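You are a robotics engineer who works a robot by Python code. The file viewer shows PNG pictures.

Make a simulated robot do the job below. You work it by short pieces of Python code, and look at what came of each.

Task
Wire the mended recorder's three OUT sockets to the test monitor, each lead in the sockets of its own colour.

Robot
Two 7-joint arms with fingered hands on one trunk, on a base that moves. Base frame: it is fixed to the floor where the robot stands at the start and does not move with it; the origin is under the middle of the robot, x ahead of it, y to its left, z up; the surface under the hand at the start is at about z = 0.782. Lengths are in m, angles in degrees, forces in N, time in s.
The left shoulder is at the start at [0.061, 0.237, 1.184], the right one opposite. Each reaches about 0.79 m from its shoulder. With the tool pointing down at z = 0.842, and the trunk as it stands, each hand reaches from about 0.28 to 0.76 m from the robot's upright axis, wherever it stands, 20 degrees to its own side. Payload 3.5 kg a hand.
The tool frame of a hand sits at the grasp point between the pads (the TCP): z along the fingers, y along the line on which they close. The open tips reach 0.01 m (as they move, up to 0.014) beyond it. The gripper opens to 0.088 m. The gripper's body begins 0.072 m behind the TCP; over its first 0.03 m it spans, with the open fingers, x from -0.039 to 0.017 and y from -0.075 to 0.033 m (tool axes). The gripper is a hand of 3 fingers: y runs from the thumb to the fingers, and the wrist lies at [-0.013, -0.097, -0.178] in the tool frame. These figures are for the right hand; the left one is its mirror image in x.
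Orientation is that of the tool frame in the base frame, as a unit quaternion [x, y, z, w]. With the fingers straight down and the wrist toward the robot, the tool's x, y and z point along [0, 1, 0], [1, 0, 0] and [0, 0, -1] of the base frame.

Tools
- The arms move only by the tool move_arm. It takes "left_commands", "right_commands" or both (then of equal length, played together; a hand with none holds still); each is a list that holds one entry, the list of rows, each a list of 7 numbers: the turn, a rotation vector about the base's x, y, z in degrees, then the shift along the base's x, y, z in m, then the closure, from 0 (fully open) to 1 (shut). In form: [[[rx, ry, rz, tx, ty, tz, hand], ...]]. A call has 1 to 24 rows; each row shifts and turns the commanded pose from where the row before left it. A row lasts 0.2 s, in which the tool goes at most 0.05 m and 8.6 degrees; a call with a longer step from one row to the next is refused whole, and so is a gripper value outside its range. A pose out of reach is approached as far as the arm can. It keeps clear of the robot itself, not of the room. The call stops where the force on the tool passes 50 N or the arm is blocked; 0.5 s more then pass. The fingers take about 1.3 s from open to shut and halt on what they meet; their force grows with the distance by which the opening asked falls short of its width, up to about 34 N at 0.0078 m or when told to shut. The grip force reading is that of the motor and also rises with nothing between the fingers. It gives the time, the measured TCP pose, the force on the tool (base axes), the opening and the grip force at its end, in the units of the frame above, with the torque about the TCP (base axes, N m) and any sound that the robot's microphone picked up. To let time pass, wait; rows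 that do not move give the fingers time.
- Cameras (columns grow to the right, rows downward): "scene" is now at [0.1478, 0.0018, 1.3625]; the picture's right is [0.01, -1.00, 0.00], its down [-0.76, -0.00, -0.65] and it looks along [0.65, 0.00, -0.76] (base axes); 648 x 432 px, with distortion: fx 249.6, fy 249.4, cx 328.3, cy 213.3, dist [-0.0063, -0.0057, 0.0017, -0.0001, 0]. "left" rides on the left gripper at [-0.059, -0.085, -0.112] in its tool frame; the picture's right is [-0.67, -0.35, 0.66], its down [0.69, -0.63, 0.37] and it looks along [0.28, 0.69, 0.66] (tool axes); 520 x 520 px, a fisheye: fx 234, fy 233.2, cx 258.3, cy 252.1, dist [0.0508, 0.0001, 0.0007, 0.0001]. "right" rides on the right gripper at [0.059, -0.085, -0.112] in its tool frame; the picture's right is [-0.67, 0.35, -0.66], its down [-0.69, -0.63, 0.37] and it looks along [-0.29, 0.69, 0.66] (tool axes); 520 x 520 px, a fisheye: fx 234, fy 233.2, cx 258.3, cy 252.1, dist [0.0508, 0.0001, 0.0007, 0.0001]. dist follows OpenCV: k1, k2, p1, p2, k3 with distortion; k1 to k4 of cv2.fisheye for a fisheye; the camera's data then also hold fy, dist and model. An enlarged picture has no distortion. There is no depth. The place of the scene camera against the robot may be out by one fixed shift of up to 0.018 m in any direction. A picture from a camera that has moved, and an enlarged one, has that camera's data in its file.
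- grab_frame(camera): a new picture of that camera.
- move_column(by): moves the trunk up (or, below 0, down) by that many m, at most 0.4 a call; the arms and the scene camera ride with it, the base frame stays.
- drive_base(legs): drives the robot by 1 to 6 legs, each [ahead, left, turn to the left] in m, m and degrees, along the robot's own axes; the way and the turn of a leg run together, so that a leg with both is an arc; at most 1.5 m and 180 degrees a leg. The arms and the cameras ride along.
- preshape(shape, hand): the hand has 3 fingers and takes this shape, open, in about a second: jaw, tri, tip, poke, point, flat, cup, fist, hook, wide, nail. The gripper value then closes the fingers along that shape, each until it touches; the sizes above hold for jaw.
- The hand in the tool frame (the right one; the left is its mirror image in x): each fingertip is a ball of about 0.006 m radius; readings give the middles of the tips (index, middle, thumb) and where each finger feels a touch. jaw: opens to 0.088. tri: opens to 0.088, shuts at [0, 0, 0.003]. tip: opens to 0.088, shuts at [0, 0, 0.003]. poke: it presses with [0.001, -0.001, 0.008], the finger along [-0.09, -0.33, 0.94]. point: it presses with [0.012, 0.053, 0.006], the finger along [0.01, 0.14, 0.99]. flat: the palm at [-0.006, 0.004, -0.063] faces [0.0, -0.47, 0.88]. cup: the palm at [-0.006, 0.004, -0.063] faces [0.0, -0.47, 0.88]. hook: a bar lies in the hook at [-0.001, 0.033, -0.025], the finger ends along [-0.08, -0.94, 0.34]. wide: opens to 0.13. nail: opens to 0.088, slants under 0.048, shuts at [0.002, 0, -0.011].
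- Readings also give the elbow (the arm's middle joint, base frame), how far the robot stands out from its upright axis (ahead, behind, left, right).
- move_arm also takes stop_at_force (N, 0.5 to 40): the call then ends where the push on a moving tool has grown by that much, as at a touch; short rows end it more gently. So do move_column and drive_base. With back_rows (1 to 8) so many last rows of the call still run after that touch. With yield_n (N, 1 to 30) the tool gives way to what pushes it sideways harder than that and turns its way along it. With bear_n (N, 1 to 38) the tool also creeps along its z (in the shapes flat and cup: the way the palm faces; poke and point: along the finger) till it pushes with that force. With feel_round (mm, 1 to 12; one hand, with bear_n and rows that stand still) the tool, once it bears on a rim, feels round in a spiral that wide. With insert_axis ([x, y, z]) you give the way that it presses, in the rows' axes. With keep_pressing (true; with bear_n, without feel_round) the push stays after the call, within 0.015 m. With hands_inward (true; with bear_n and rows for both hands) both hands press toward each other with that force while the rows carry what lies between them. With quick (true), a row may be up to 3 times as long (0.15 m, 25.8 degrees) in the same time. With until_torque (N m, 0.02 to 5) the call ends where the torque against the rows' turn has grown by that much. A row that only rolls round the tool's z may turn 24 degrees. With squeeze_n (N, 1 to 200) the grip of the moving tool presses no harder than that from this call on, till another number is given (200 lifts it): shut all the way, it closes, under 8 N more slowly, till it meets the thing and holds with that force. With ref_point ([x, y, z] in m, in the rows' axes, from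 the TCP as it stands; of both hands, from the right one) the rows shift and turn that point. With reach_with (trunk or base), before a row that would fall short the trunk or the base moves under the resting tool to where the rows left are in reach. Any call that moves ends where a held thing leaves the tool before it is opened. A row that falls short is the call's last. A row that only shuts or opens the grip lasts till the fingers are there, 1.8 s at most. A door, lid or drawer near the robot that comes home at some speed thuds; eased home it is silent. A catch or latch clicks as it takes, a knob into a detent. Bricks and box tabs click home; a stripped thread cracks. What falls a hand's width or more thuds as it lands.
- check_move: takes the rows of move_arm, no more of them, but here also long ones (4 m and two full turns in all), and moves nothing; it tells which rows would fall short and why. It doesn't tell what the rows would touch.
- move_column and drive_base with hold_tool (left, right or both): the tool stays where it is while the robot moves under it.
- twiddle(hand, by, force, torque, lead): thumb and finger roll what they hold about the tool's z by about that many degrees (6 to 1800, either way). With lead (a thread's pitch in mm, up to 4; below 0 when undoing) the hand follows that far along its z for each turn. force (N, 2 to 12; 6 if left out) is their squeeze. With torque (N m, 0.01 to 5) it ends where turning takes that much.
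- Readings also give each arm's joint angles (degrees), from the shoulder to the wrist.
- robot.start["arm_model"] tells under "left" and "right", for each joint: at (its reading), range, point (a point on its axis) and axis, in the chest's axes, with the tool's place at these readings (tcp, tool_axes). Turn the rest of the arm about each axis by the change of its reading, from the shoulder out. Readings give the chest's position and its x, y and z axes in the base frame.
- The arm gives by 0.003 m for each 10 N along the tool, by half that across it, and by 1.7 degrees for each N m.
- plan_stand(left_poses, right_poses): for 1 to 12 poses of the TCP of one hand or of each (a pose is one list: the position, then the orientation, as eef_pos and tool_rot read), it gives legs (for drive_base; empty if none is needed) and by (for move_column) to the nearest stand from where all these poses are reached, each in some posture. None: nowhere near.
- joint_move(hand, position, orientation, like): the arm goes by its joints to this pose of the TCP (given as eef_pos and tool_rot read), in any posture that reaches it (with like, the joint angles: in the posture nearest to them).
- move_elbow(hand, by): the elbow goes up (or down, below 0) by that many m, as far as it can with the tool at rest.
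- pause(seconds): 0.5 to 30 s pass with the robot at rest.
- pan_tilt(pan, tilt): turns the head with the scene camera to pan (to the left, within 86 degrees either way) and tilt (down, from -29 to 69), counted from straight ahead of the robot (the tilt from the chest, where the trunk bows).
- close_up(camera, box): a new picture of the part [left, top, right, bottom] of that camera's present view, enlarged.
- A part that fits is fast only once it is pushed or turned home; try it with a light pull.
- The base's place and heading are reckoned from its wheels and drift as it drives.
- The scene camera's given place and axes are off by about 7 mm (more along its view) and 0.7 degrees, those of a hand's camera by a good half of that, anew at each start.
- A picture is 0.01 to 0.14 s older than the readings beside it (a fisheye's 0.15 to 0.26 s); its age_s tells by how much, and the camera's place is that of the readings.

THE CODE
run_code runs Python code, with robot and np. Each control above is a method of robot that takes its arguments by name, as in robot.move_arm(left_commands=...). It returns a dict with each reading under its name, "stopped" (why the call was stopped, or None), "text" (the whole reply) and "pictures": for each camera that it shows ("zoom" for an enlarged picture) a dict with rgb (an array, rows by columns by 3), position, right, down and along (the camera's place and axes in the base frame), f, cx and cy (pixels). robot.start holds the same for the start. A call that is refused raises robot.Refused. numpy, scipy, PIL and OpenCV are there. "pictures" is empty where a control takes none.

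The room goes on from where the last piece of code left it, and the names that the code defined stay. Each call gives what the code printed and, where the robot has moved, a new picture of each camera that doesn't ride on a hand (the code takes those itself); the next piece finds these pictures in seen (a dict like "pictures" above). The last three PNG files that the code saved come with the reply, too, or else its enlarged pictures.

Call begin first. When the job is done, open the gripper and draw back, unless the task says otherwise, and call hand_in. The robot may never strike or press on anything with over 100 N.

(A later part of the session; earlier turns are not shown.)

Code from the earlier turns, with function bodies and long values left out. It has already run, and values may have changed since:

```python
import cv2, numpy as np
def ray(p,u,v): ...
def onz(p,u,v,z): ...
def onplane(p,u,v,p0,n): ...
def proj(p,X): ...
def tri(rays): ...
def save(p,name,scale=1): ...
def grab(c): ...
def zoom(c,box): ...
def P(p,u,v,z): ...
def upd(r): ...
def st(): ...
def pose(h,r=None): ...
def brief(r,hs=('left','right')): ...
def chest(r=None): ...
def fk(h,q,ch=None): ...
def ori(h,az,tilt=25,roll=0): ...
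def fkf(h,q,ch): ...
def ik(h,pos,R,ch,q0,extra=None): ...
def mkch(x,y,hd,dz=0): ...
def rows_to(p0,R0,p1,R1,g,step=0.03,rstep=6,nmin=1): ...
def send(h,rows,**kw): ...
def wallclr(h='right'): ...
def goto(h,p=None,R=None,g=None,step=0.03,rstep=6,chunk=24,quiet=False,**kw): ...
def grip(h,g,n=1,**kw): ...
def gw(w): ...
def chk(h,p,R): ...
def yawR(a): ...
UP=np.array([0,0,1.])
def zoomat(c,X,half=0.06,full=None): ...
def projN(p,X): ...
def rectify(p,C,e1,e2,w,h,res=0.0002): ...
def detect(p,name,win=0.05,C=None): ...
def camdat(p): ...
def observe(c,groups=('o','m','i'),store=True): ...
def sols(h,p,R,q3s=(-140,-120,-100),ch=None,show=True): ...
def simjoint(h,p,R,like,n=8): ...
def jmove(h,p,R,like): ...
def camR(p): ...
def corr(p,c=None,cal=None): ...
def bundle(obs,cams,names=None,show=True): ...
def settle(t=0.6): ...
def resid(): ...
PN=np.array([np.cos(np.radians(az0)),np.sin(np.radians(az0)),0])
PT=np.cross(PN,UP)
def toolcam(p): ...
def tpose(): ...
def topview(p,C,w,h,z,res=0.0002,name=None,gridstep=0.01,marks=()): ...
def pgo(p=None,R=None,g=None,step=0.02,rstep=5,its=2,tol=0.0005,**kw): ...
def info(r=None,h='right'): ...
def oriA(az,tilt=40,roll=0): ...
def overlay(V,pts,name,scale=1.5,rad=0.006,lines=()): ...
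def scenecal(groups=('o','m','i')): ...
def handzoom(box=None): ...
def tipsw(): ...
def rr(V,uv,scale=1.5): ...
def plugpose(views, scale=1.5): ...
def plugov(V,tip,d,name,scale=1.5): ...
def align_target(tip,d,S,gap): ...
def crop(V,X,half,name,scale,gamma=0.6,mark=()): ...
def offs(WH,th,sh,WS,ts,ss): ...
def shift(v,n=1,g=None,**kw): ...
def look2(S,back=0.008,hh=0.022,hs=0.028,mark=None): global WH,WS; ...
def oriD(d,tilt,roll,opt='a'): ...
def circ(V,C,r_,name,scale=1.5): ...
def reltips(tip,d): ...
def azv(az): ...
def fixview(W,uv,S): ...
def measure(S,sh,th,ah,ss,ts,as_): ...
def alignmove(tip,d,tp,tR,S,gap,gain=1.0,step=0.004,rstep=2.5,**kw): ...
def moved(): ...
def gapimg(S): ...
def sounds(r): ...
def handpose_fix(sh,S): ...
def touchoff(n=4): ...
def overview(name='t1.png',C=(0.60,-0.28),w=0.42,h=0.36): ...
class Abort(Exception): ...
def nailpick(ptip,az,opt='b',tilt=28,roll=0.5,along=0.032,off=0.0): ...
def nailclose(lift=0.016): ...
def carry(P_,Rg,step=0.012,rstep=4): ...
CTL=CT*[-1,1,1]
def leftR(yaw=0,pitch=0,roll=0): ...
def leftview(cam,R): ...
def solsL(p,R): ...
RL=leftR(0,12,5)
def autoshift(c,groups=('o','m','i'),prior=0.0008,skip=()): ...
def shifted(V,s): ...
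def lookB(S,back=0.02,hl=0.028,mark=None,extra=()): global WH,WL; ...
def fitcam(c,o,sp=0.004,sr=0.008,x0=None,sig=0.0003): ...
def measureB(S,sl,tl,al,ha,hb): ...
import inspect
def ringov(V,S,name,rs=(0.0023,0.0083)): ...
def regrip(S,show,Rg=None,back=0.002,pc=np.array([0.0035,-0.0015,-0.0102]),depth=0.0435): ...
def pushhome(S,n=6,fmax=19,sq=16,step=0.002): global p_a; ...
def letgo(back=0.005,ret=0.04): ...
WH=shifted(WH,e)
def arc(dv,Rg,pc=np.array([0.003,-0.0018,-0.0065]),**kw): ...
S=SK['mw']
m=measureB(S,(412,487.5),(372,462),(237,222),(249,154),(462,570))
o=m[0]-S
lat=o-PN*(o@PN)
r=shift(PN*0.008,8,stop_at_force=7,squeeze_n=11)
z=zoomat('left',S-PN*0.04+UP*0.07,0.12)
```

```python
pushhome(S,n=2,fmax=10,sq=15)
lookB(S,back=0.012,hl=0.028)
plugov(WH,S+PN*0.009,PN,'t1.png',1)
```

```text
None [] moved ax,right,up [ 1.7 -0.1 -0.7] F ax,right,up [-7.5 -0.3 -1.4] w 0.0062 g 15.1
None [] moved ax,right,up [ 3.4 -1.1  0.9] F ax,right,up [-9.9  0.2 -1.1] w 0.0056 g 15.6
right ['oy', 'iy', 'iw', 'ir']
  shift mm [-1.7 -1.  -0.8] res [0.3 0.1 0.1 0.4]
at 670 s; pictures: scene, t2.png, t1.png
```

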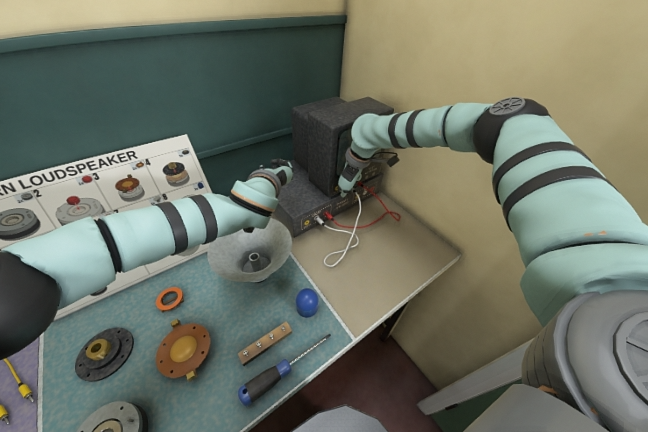

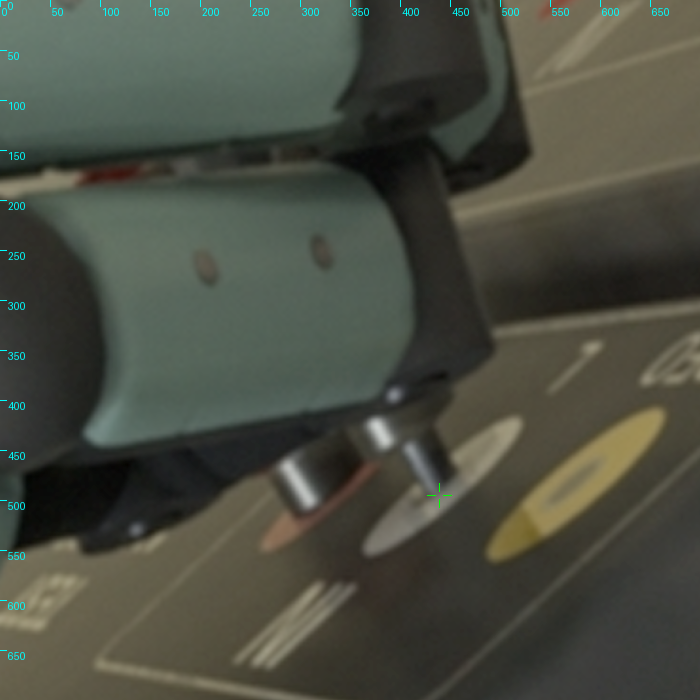

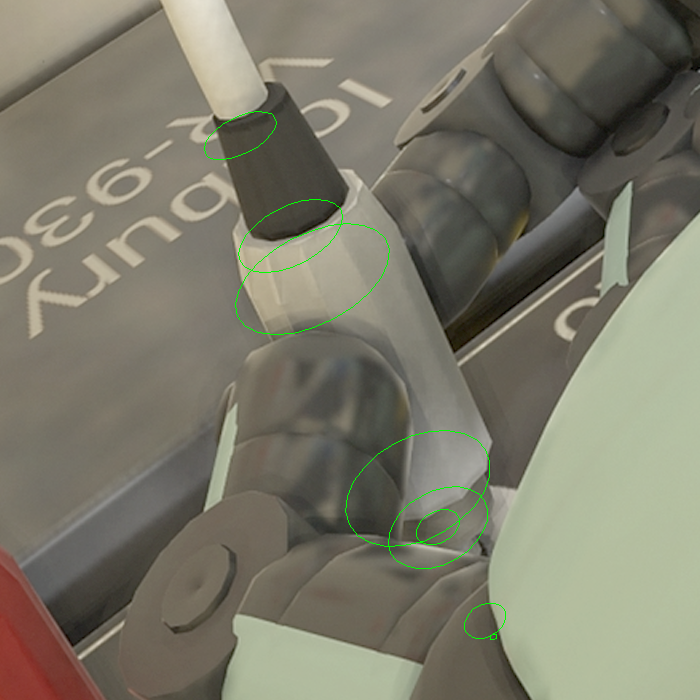

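```python
regrip(S,0.0045,Rg=ori('right',5.5,26,33),back=0.004,pc=np.array([0.003,-0.002,-0.0104]))
lookB(S,back=0.02,hl=0.035)
plugov(WH,S+PN*0.0085,PN,'t1.png',1)
```

```text
F [-2.4  1.9  1. ]
right ['oy', 'iy', 'iw', 'ir']
  shift mm [-0.4 -0.8 -0.5] res [0.1 0.  0.1 0.1]
None
[[-35.3, -16.7, -10.9], [-39.0, -18.4, 26.3], [-35.4, 9.7, 8.2]] None
right ['iy', 'iw', 'ir']
  shift mm [-0.4 -1.8  0.1] res [0.1 0.1 0.1]
at 674 s; pictures: scene, t2.png, t1.png
```

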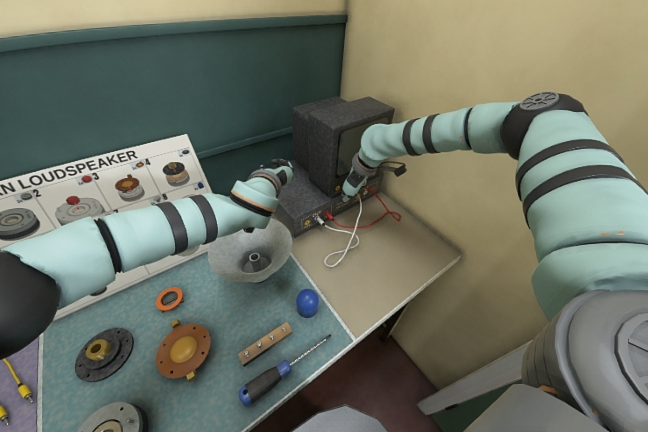

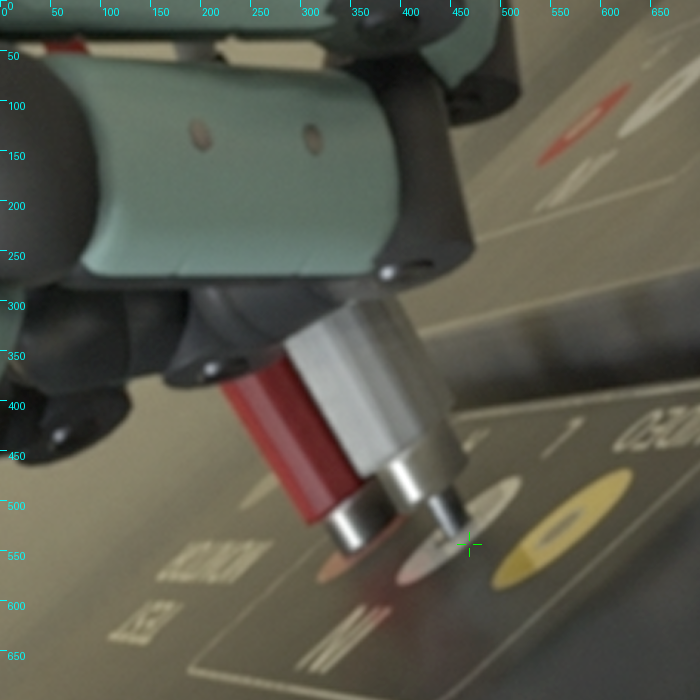

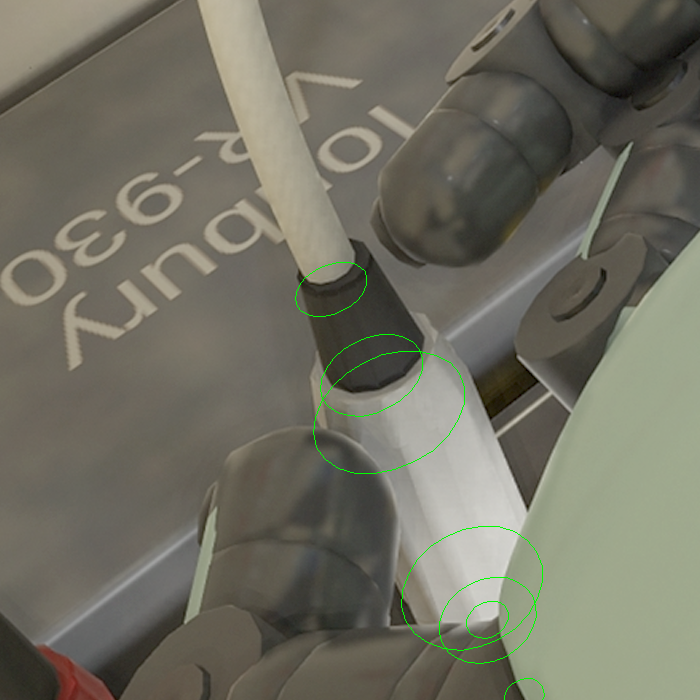

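```python
shift(PN*0.0008+UP*0.0007+PT*0.0005,1);settle()
grip('right',1.0,squeeze_n=5);settle();o=touchoff(2)
print(st()['right_width'])
F=np.array(st()['right_mean force'])@np.array([PN,PT,UP]).T
if o is not None and np.abs(F[1:]).max()<1.5 and st()['right_width']>0.003:
    pushhome(S,n=7)
lookB(S,back=0.02,hl=0.035)
```

```text
touch-centre (tool) mm [[-0.8, -4.1, -0.1], [-0.3, 5.3, 0.1]] axial [0.7 0.3] perp up [0.4 0.1] [[0.0032, 0.0054, -0.01], [-0.007, -0.0029, -0.047], [0.0012, -0.0127, -0.0111]] F [ 0.  -0.4  0.1]
0.005
None [] moved ax,right,up [1.7 1.  1.4] F ax,right,up [-3.6  0.8 -0. ] w 0.0027 g 16.2
None [] moved ax,right,up [3.1 1.  2.2] F ax,right,up [-7.8  0.6  0.2] w 0.003 g 16.0
None [] moved ax,right,up [3.  0.6 1.4] F ax,right,up [-10.6   0.1  -0.1] w 0.0034 g 16.2
None [] moved ax,right,up [6.4 0.5 1.4] F ax,right,up [-8.6 -0.7  0.1] w 0.0034 g 16.0
None ['heard: snap'] moved ax,right,up [7.  1.9 0.4] F ax,right,up [-9.3 -1.3 -0.2] w 0.0034 g 16.4
right ['oy', 'iy', 'iw', 'ir']
  shift mm [-0.2  0.5  0.6] res [0.1 0.1 0.1 0.1]
at 684 s; pictures: scene, t1.png, t2.png
```

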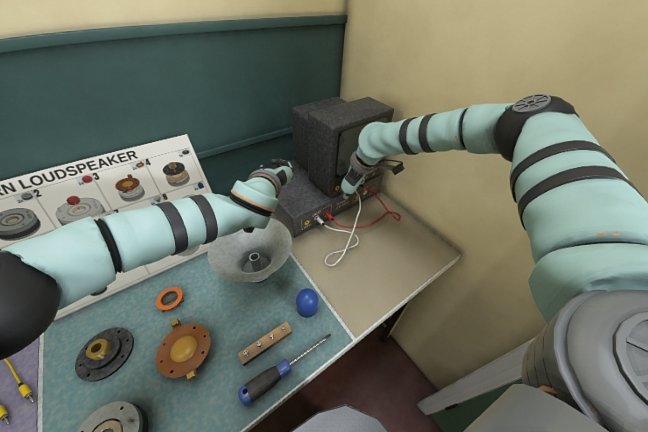

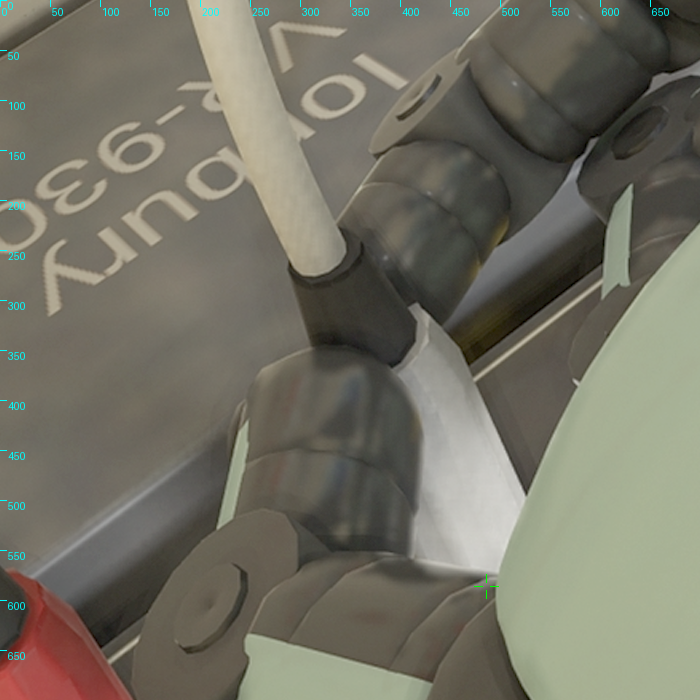

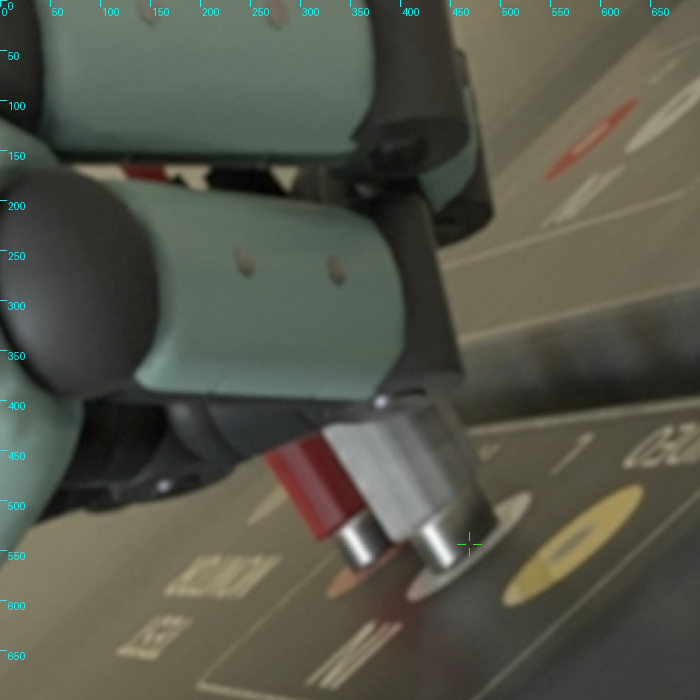

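```python
pushhome(S,n=2,fmax=12,step=0.0015)
letgo(back=0.007,ret=0.04)
r=goto('right',[0.665,-0.25,0.95],ori('right',0,28,30),g=gw(0.024),step=0.015,rstep=4,chunk=3)
settle()
z=zoomat('left',S-PN*0.02,0.045);save(z['rgb'],'t1.png')
z=zoomat('scene',np.array([0.72,-0.23,0.85]),0.2);save(z['rgb'],'t2.png')
f=grab('right');save(f['rgb'],'t3.png')
```

```text
None [] moved ax,right,up [ 0.4  0.1 -0.2] F ax,right,up [-12.8  -1.2   0.1] w 0.0038 g 16.4
F [-2.5 -1.2  0.2]
None
right at [ 0.6667 -0.2525  0.9498] err [ 0.0017 -0.0025 -0.0002] 0.44 F [-0.9, 0.1, 0.1] w 0.0241 g 0.1 elb [0.3509, -0.3421, 1.2669] q [101.9, 87.1, -113.9, 103.5, 112.3, -43.6, -66.2]
at 693 s; pictures: scene, t1.png, t2.png, t3.png
```

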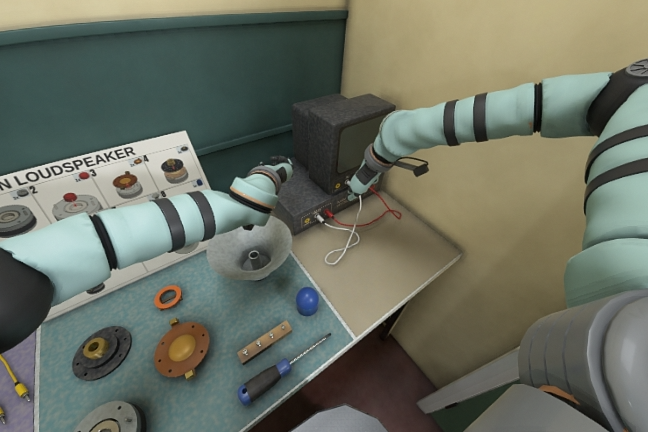

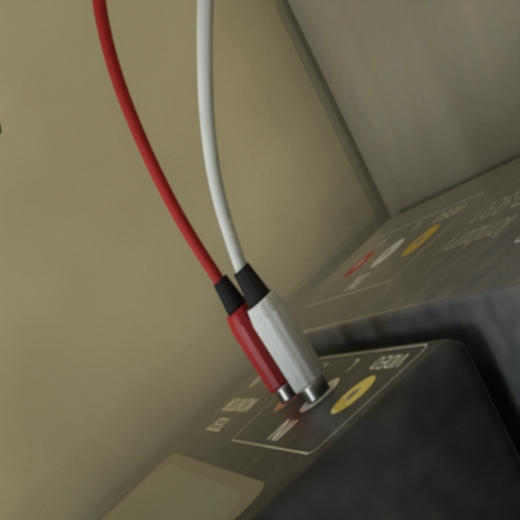

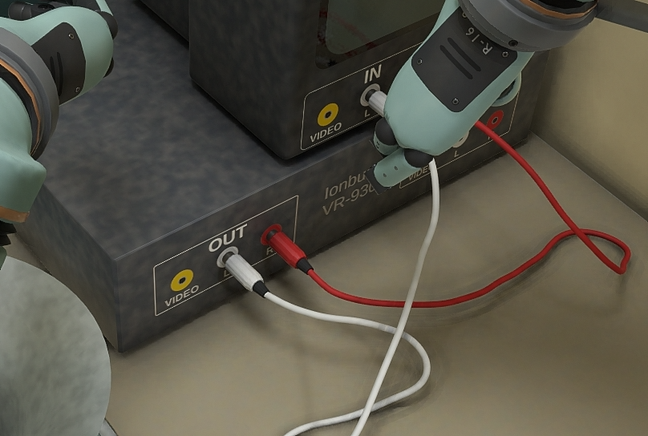

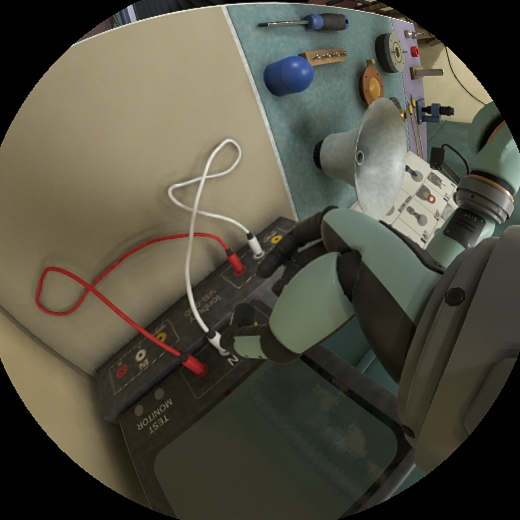

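```python
r=upd(robot.pan_tilt(pan=30,tilt=42));settle()
print(st()['left_eef_pos'],st()['left_joint angles'],st()['chest position'])
q=simjoint('left',[0.70,0.05,1.14],RL,[103,37,-86,112,33,-67,30],n=6)
V=zoomat('scene',np.array([0.72,0.55,0.785]),0.3);save(V['rgb'],'t1.png')
topview(V,(0.72,0.55),0.44,0.50,0.786,0.0005,'t2.png',0.05);
```

```text
[0.7996, -0.0654, 1.0074] [94.6, 6.7, -90.7, 60.7, 11.6, -41.8, 26.9] [0.1748, 0.1527, 1.1727]
target [105.  39. -85. 113.  34. -67.  29.] 0.0 0.0
 tcp [ 0.797 -0.067  1.01 ] cam [0.677 0.023 0.983] wr [0.627 0.029 1.068] elb [0.528 0.284 1.152]
 tcp [ 0.788 -0.048  1.038] cam [0.667 0.041 1.01 ] wr [0.618 0.047 1.095] elb [0.538 0.312 1.173]
 tcp [ 0.773 -0.027  1.065] cam [0.652 0.061 1.038] wr [0.603 0.068 1.123] elb [0.543 0.34  1.194]
 tcp [ 0.753 -0.003  1.092] cam [0.632 0.084 1.065] wr [0.583 0.092 1.15 ] elb [0.545 0.369 1.216]
 tcp [0.729 0.022 1.117] cam [0.608 0.111 1.09 ] wr [0.559 0.118 1.175] elb [0.542 0.397 1.237]
 tcp [0.7  0.05 1.14] cam [0.58  0.14  1.113] wr [0.53  0.146 1.198] elb [0.536 0.426 1.257]
at 696 s; pictures: scene, t1.png, t2.png
```

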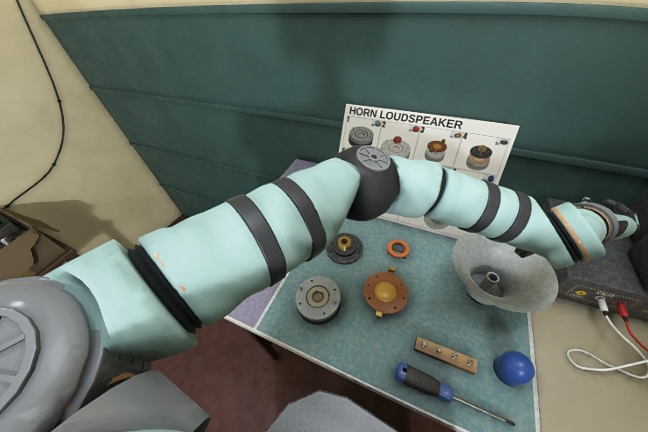

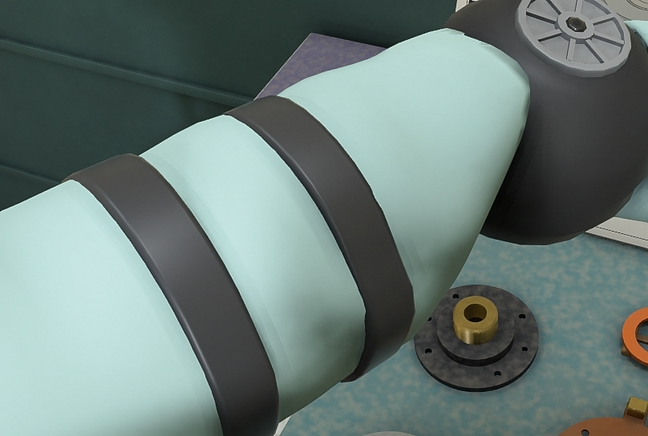

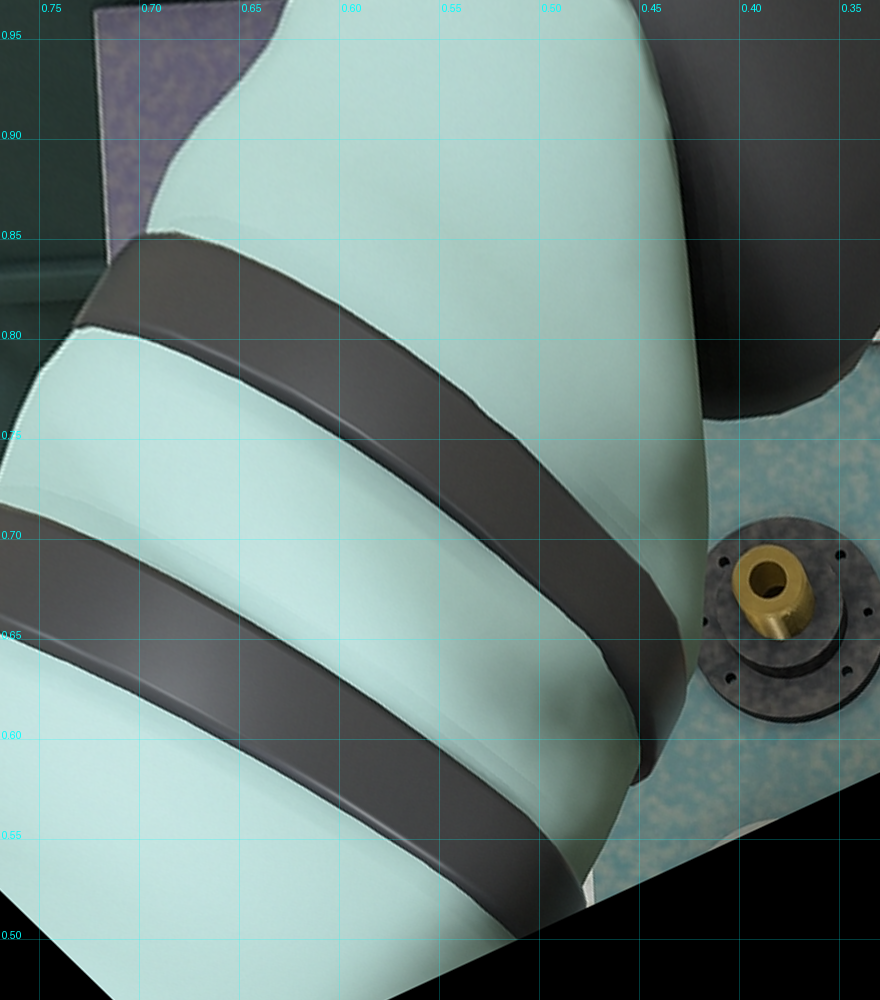

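```python
r=jmove('left',[0.70,0.05,1.14],RL,q)
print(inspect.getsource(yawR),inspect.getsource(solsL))
for yaw in (0,-45,-90):
    print(yaw);solsL([0.66,0.50,0.95],yawR(yaw))
```

```text
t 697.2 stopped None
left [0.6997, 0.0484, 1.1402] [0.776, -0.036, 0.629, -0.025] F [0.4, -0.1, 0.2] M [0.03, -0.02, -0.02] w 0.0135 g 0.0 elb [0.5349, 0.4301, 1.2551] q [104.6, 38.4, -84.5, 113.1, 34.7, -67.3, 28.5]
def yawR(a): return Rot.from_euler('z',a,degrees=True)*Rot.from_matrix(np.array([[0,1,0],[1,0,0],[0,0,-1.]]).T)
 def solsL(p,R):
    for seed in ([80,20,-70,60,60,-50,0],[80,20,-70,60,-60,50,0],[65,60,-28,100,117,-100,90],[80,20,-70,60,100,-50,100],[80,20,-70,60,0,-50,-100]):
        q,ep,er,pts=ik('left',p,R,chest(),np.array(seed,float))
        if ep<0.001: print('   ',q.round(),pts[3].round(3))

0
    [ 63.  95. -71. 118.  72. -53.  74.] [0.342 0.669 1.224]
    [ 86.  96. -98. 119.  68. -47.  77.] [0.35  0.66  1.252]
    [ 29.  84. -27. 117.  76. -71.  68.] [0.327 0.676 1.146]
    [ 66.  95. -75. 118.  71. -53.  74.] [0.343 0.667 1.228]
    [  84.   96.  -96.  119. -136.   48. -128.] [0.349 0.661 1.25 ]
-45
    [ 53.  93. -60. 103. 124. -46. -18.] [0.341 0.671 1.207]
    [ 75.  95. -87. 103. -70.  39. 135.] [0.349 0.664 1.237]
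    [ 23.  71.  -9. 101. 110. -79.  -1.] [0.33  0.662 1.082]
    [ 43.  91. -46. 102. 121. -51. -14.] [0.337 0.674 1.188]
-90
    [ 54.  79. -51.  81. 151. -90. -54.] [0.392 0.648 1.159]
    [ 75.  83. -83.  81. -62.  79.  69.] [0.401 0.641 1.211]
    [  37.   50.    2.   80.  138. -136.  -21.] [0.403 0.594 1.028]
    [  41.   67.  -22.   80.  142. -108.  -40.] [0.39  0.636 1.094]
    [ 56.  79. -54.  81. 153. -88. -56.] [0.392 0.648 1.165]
at 697 s; pictures: scene
```

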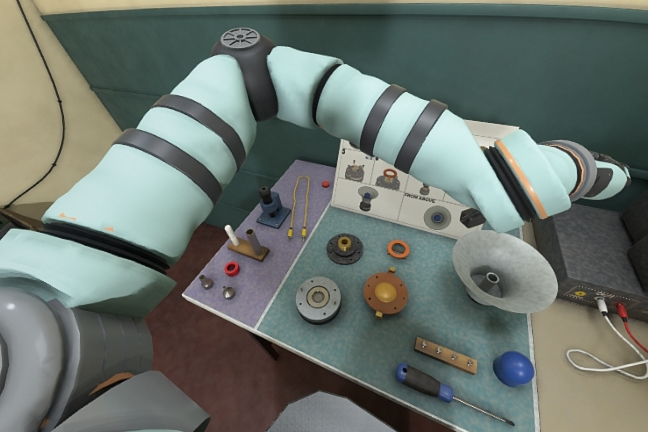

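```python
settle()
V=zoomat('scene',np.array([0.72,0.56,0.80]),0.3);save(V['rgb'],'t1.png');VY=V
topview(V,(0.72,0.55),0.40,0.50,0.786,0.0005,'t2.png',0.02)
V=zoomat('scene',np.array([0.6,0.15,0.80]),0.5)
topview(V,(0.62,0.15),0.9,0.55,0.786,0.0009,'t3.png',0.05);
```

```text
at 698 s; pictures: scene, t1.png, t2.png, t3.png
```

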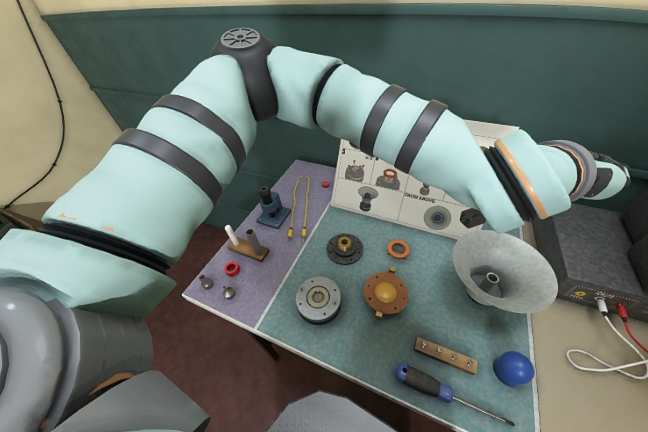

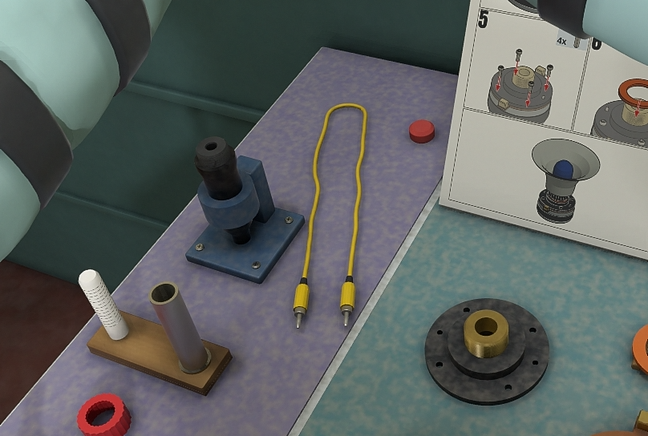

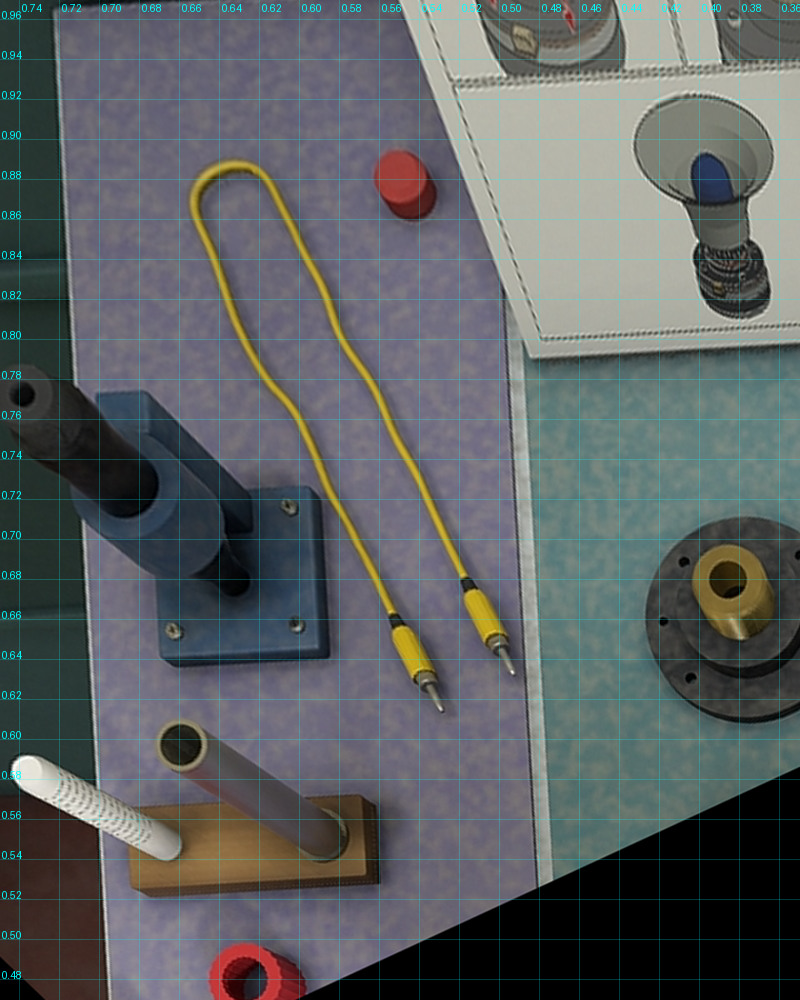

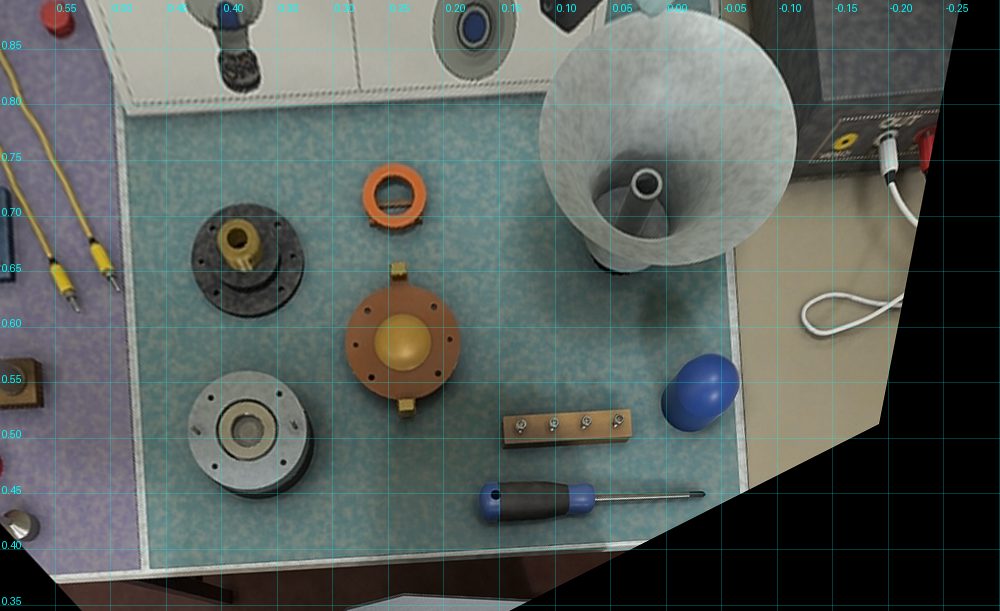

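```python
print(robot.start['arm_model']['left']['range'])
NAILL=np.array([-0.0015,0,-0.0107])
def solsL2(p,R,q3s=(-30,-70,-110),ch=None):
    out=[]
    for q3 in q3s:
        for seed in ([70,70,q3,100,70,-50,70],[70,70,q3,100,20,-50,160],[70,70,q3,100,-120,50,0],[70,70,q3,100,-60,50,100],[70,70,q3,100,120,-50,-50],[70,70,q3,100,-150,50,-40],[70,70,q3,100,0,-60,-160]):
            q,ep,er,pts=ik('left',np.array(p),R,ch or chest(),np.array(seed,float),extra=lambda q,pts:[(q[2]-q3)*0.02])
            if ep<0.001 and er<0.5 and not any(np.abs(q-o[0]).max()<8 for o in out): out.append((q,pts))
    for q,pts in out: print('    ',np.round(q).astype(int),'elb',pts[3].round(3),'wr',pts[6].round(3))
for lean in (0,-20,15):
    R_=ori('left',206,lean,0);p=np.array([0.66,0.506,0.788])-R_.apply(NAILL)
    print('lean',lean,'cam',(p+R_.apply(CTL)).round(3));solsL2(p,R_)
```

```text
[[-66.0, 170.0], [-23.0, 147.0], [-147.0, 147.0], [2.0, 144.0], [-164.0, 164.0], [-164.0, 164.0], [-172.0, 172.0]]
lean 0 cam [0.749 0.454 0.889]
     [  35    9   10   73   34 -154  170] elb [0.403 0.414 0.924] wr [0.675 0.442 0.911]
     [  60   51  -73   74 -162  125  -67] elb [0.469 0.555 1.075] wr [0.675 0.444 0.912]
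     [  40   36  -31   73   95 -162 -151] elb [0.425 0.523 0.981] wr [0.675 0.443 0.911]
     [  58   50  -70   74  105 -128 -159] elb [0.466 0.554 1.067] wr [0.675 0.443 0.911]
     [  80   50 -110   74 -125   99  -48] elb [0.507 0.527 1.145] wr [0.675 0.443 0.911]
     [  80   50 -110   74  116  -99 -168] elb [0.507 0.527 1.145] wr [0.675 0.443 0.911]
lean -20 cam [0.715 0.438 0.902]
     [  26   10    1   86   18 -136  170] elb [0.357 0.424 0.899] wr [0.638 0.424 0.899]
     [  32   35  -30   86   68 -150 -151] elb [0.389 0.529 0.954] wr [0.638 0.424 0.899]
     [  66   55  -90   87 -162  113  -35] elb [0.475 0.561 1.101] wr [0.639 0.425 0.899]
     [  53   52  -70   87   88 -127 -141] elb [0.448 0.569 1.055] wr [0.638 0.424 0.899]
     [  79   52 -110   87 -144   99  -22] elb [0.5   0.538 1.142] wr [0.638 0.424 0.899]
     [  79   52 -110   87   96  -99 -142] elb [0.5   0.538 1.142] wr [0.638 0.424 0.899]
lean 15 cam [0.77  0.465 0.871]
     [  61   46  -70   58 -162  134  -90] elb [0.482 0.529 1.066] wr [0.704 0.457 0.911]
     [  49   37  -38   58  110 -162 -158] elb [0.459 0.512 1.011] wr [0.704 0.457 0.911]
     [  60   45  -67   58  116 -137 -170] elb [0.48  0.528 1.06 ] wr [0.704 0.456 0.911]
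     [  84   43 -122   58  138  -99  170] elb [0.523 0.49  1.145] wr [0.705 0.457 0.911]
     [  79   45 -110   58 -116  107  -73] elb [0.514 0.506 1.129] wr [0.704 0.457 0.911]
at 698 s; pictures: none, as the robot has not moved
```

```python
PATH=[([0.66,0.506,0.788],(206,-10,0)),([0.675,0.515,0.86],(200,0,0)),([0.68,0.52,0.94],(175,12,0)),([0.68,0.52,1.02],(145,25,0)),([0.67,0.52,1.10],(115,38,0)),([0.66,0.53,1.18],(85,48,0)),([0.65,0.535,1.26],(55,58,0)),([0.645,0.54,1.36],(30,66,0)),([0.64,0.53,1.50],(10,72,0)),
([0.58,0.3,1.50],(-10,72,0)),([0.54,0.1,1.50],(-25,72,0)),([0.48,-0.12,1.48],(-40,72,0)),([0.48,-0.12,1.38],(-40,72,0)),([0.48,-0.19,1.26],(-25,62,0)),([0.49,-0.21,1.14],(0,48,0)),([0.51,-0.20,1.03],(25,32,0)),([0.52,-0.17,0.92],(45,15,0)),([0.525,-0.15,0.83],(60,0,0)),([0.525,-0.15,0.79],(60,-8,0))]
for q0 in ([79,52,-105,80,105,-99,-155],[79,52,-105,80,-135,99,-35]):
    q=np.array(q0,float);print()
    for P_,o in PATH:
        R_=ori('left',*o);p=np.array(P_)-R_.apply(NAILL)
        q,ep,er,pts=ik('left',p,R_,chest(),q,extra=lambda q,pts:[(q[2]+95)*0.004]);print(P_,o,q.round().astype(int),round(ep,3),round(er,1),pts[3].round(2),pts[6].round(2))
```

```text
[0.66, 0.506, 0.788] (206, -10, 0) [  71   54  -95   82  102 -108 -153] 0.0 0.0 [0.49 0.55 1.12] [0.66 0.43 0.91]
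[0.675, 0.515, 0.86] (200, 0, 0) [  79   59  -95   82  115 -115 -167] 0.0 0.0 [0.49 0.56 1.16] [0.68 0.45 0.98]
[0.68, 0.52, 0.94] (175, 12, 0) [  63   61  -56   89  126 -162 -170] 0.001 0.9 [0.46 0.59 1.12] [0.69 0.45 1.06]
[0.68, 0.52, 1.02] (145, 25, 0) [  90   68  -87  105  134 -162 -170] 0.024 20.5 [0.47 0.58 1.23] [0.65 0.41 1.12]
[0.67, 0.52, 1.1] (115, 38, 0) [ 118   64 -122  123  127 -162 -170] 0.041 37.9 [0.47 0.54 1.32] [0.59 0.38 1.14]
[0.66, 0.53, 1.18] (85, 48, 0) [ 135   59 -145  136  112 -162 -170] 0.057 50.6 [0.45 0.51 1.38] [0.54 0.39 1.15]
[0.65, 0.535, 1.26] (55, 58, 0) [ 145   62 -145  138  106 -162 -170] 0.076 69.6 [0.41 0.51 1.41] [0.54 0.38 1.21]
[0.645, 0.54, 1.36] (30, 66, 0) [ 145   76 -145  130   67 -162 -170] 0.058 96.4 [0.38 0.58 1.38] [0.57 0.42 1.25]
[0.64, 0.53, 1.5] (10, 72, 0) [ 168   78 -141   45 -162  -97  -84] 0.024 16.9 [0.32 0.57 1.42] [0.56 0.61 1.59]
[0.58, 0.3, 1.5] (-10, 72, 0) [ 168   80 -123   81 -162  -69  -92] 0.019 21.8 [0.31 0.58 1.42] [0.54 0.42 1.56]
[0.54, 0.1, 1.5] (-25, 72, 0) [ 168   63 -115   95 -162  -32 -106] 0.009 11.7 [0.32 0.5  1.47] [0.5  0.22 1.54]
[0.48, -0.12, 1.48] (-40, 72, 0) [ 168   28 -106   72 -162  -26 -100] 0.002 1.9 [0.33 0.32 1.49] [0.44 0.   1.53]
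[0.48, -0.12, 1.38] (-40, 72, 0) [ 164   30 -104   93 -162   -3 -116] 0.0 0.0 [0.35 0.33 1.48] [0.43 0.   1.43]
[0.48, -0.19, 1.26] (-25, 62, 0) [ 156   11  -96   84 -117   26 -168] 0.0 0.0 [0.38 0.23 1.43] [ 0.41 -0.09  1.33]
[0.49, -0.21, 1.14] (0, 48, 0) [ 150   -8  -95   69 -115   50 -164] 0.0 0.0 [0.37 0.16 1.36] [ 0.41 -0.15  1.23]
[0.51, -0.2, 1.03] (25, 32, 0) [ 134  -21  -95   54 -120   66 -155] 0.0 0.0 [0.39 0.13 1.26] [ 0.43 -0.16  1.14]
[0.52, -0.17, 0.92] (45, 15, 0) [ 107  -21  -90   55 -144   76 -137] 0.001 0.7 [0.44 0.16 1.17] [ 0.46 -0.13  1.04]
[0.525, -0.15, 0.83] (60, 0, 0) [  91  -21  -95   53 -152   69 -115] 0.0 0.0 [0.45 0.18 1.1 ] [ 0.48 -0.11  0.95]
[0.525, -0.15, 0.79] (60, -8, 0) [  81  -19  -95   51 -157   59 -109] 0.0 0.0 [0.44 0.2  1.06] [ 0.49 -0.09  0.91]

[0.66, 0.506, 0.788] (206, -10, 0) [  71   54  -95   82 -147  108  -42] 0.0 0.0 [0.49 0.55 1.12] [0.66 0.43 0.91]
[0.675, 0.515, 0.86] (200, 0, 0) [  79   59  -95   82 -142  115  -63] 0.0 0.0 [0.49 0.56 1.16] [0.68 0.45 0.98]
[0.68, 0.52, 0.94] (175, 12, 0) [  88   66  -95   89 -147  122  -97] 0.0 0.0 [0.48 0.58 1.21] [0.69 0.46 1.06]
[0.68, 0.52, 1.02] (145, 25, 0) [  97   71  -95   98 -157  128 -132] 0.0 0.0 [0.46 0.59 1.25] [0.68 0.45 1.14]
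[0.67, 0.52, 1.1] (115, 38, 0) [ 109   79  -99  111 -162  126 -160] 0.0 0.0 [0.43 0.6  1.3 ] [0.64 0.43 1.21]
[0.66, 0.53, 1.18] (85, 48, 0) [ 146   88 -131  122 -150   96 -170] 0.0 0.0 [0.35 0.61 1.36] [0.59 0.45 1.27]
[0.65, 0.535, 1.26] (55, 58, 0) [ 165   96 -145  129 -162   81 -170] 0.029 16.7 [0.3  0.64 1.35] [0.56 0.46 1.31]
[0.645, 0.54, 1.36] (30, 66, 0) [  40  145  -26  119 -127    3 -170] 0.01 12.6 [0.18 0.58 1.4 ] [0.51 0.54 1.38]
[0.64, 0.53, 1.5] (10, 72, 0) [  20  145   -2   73 -161  -60 -101] 0.0 0.0 [0.23 0.56 1.42] [0.52 0.57 1.55]
[0.58, 0.3, 1.5] (-10, 72, 0) [  19  145   24   92 -162  -47  -97] 0.003 4.0 [0.22 0.55 1.43] [0.48 0.39 1.55]
[0.54, 0.1, 1.5] (-25, 72, 0) [ -13  145   69  102 -162  -17 -118] 0.032 17.2 [0.31 0.54 1.42] [0.47 0.25 1.5 ]
[0.48, -0.12, 1.48] (-40, 72, 0) [ -27  145   91  117 -139   -2 -152] 0.201 18.9 [0.34 0.54 1.4 ] [0.4  0.21 1.45]
[0.48, -0.12, 1.38] (-40, 72, 0) [ -34  145   91  124 -141   -1 -156] 0.195 13.2 [0.36 0.54 1.39] [0.41 0.21 1.4 ]
[0.48, -0.19, 1.26] (-25, 62, 0) [ -43  145   92  132 -156    6 -141] 0.272 21.8 [0.38 0.55 1.37] [0.42 0.21 1.33]
[0.49, -0.21, 1.14] (0, 48, 0) [ -57  145   91  137 -162   12 -129] 0.312 37.0 [0.4  0.56 1.33] [0.44 0.22 1.26]
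[0.51, -0.2, 1.03] (25, 32, 0) [ -64  145   85  139 -162   17 -110] 0.335 44.1 [0.42 0.56 1.31] [0.46 0.24 1.21]
[0.52, -0.17, 0.92] (45, 15, 0) [ -64  145   75  140 -162   20  -88] 0.353 40.0 [0.42 0.57 1.31] [0.46 0.26 1.16]
[0.525, -0.15, 0.83] (60, 0, 0) [ -64  145   66  140 -162   21  -70] 0.383 32.1 [0.42 0.57 1.3 ] [0.47 0.28 1.12]
[0.525, -0.15, 0.79] (60, -8, 0) [ -64  145   63  139 -162   19  -67] 0.407 24.8 [0.42 0.57 1.3 ] [0.47 0.29 1.11]
at 698 s; pictures: none, as the robot has not moved
```

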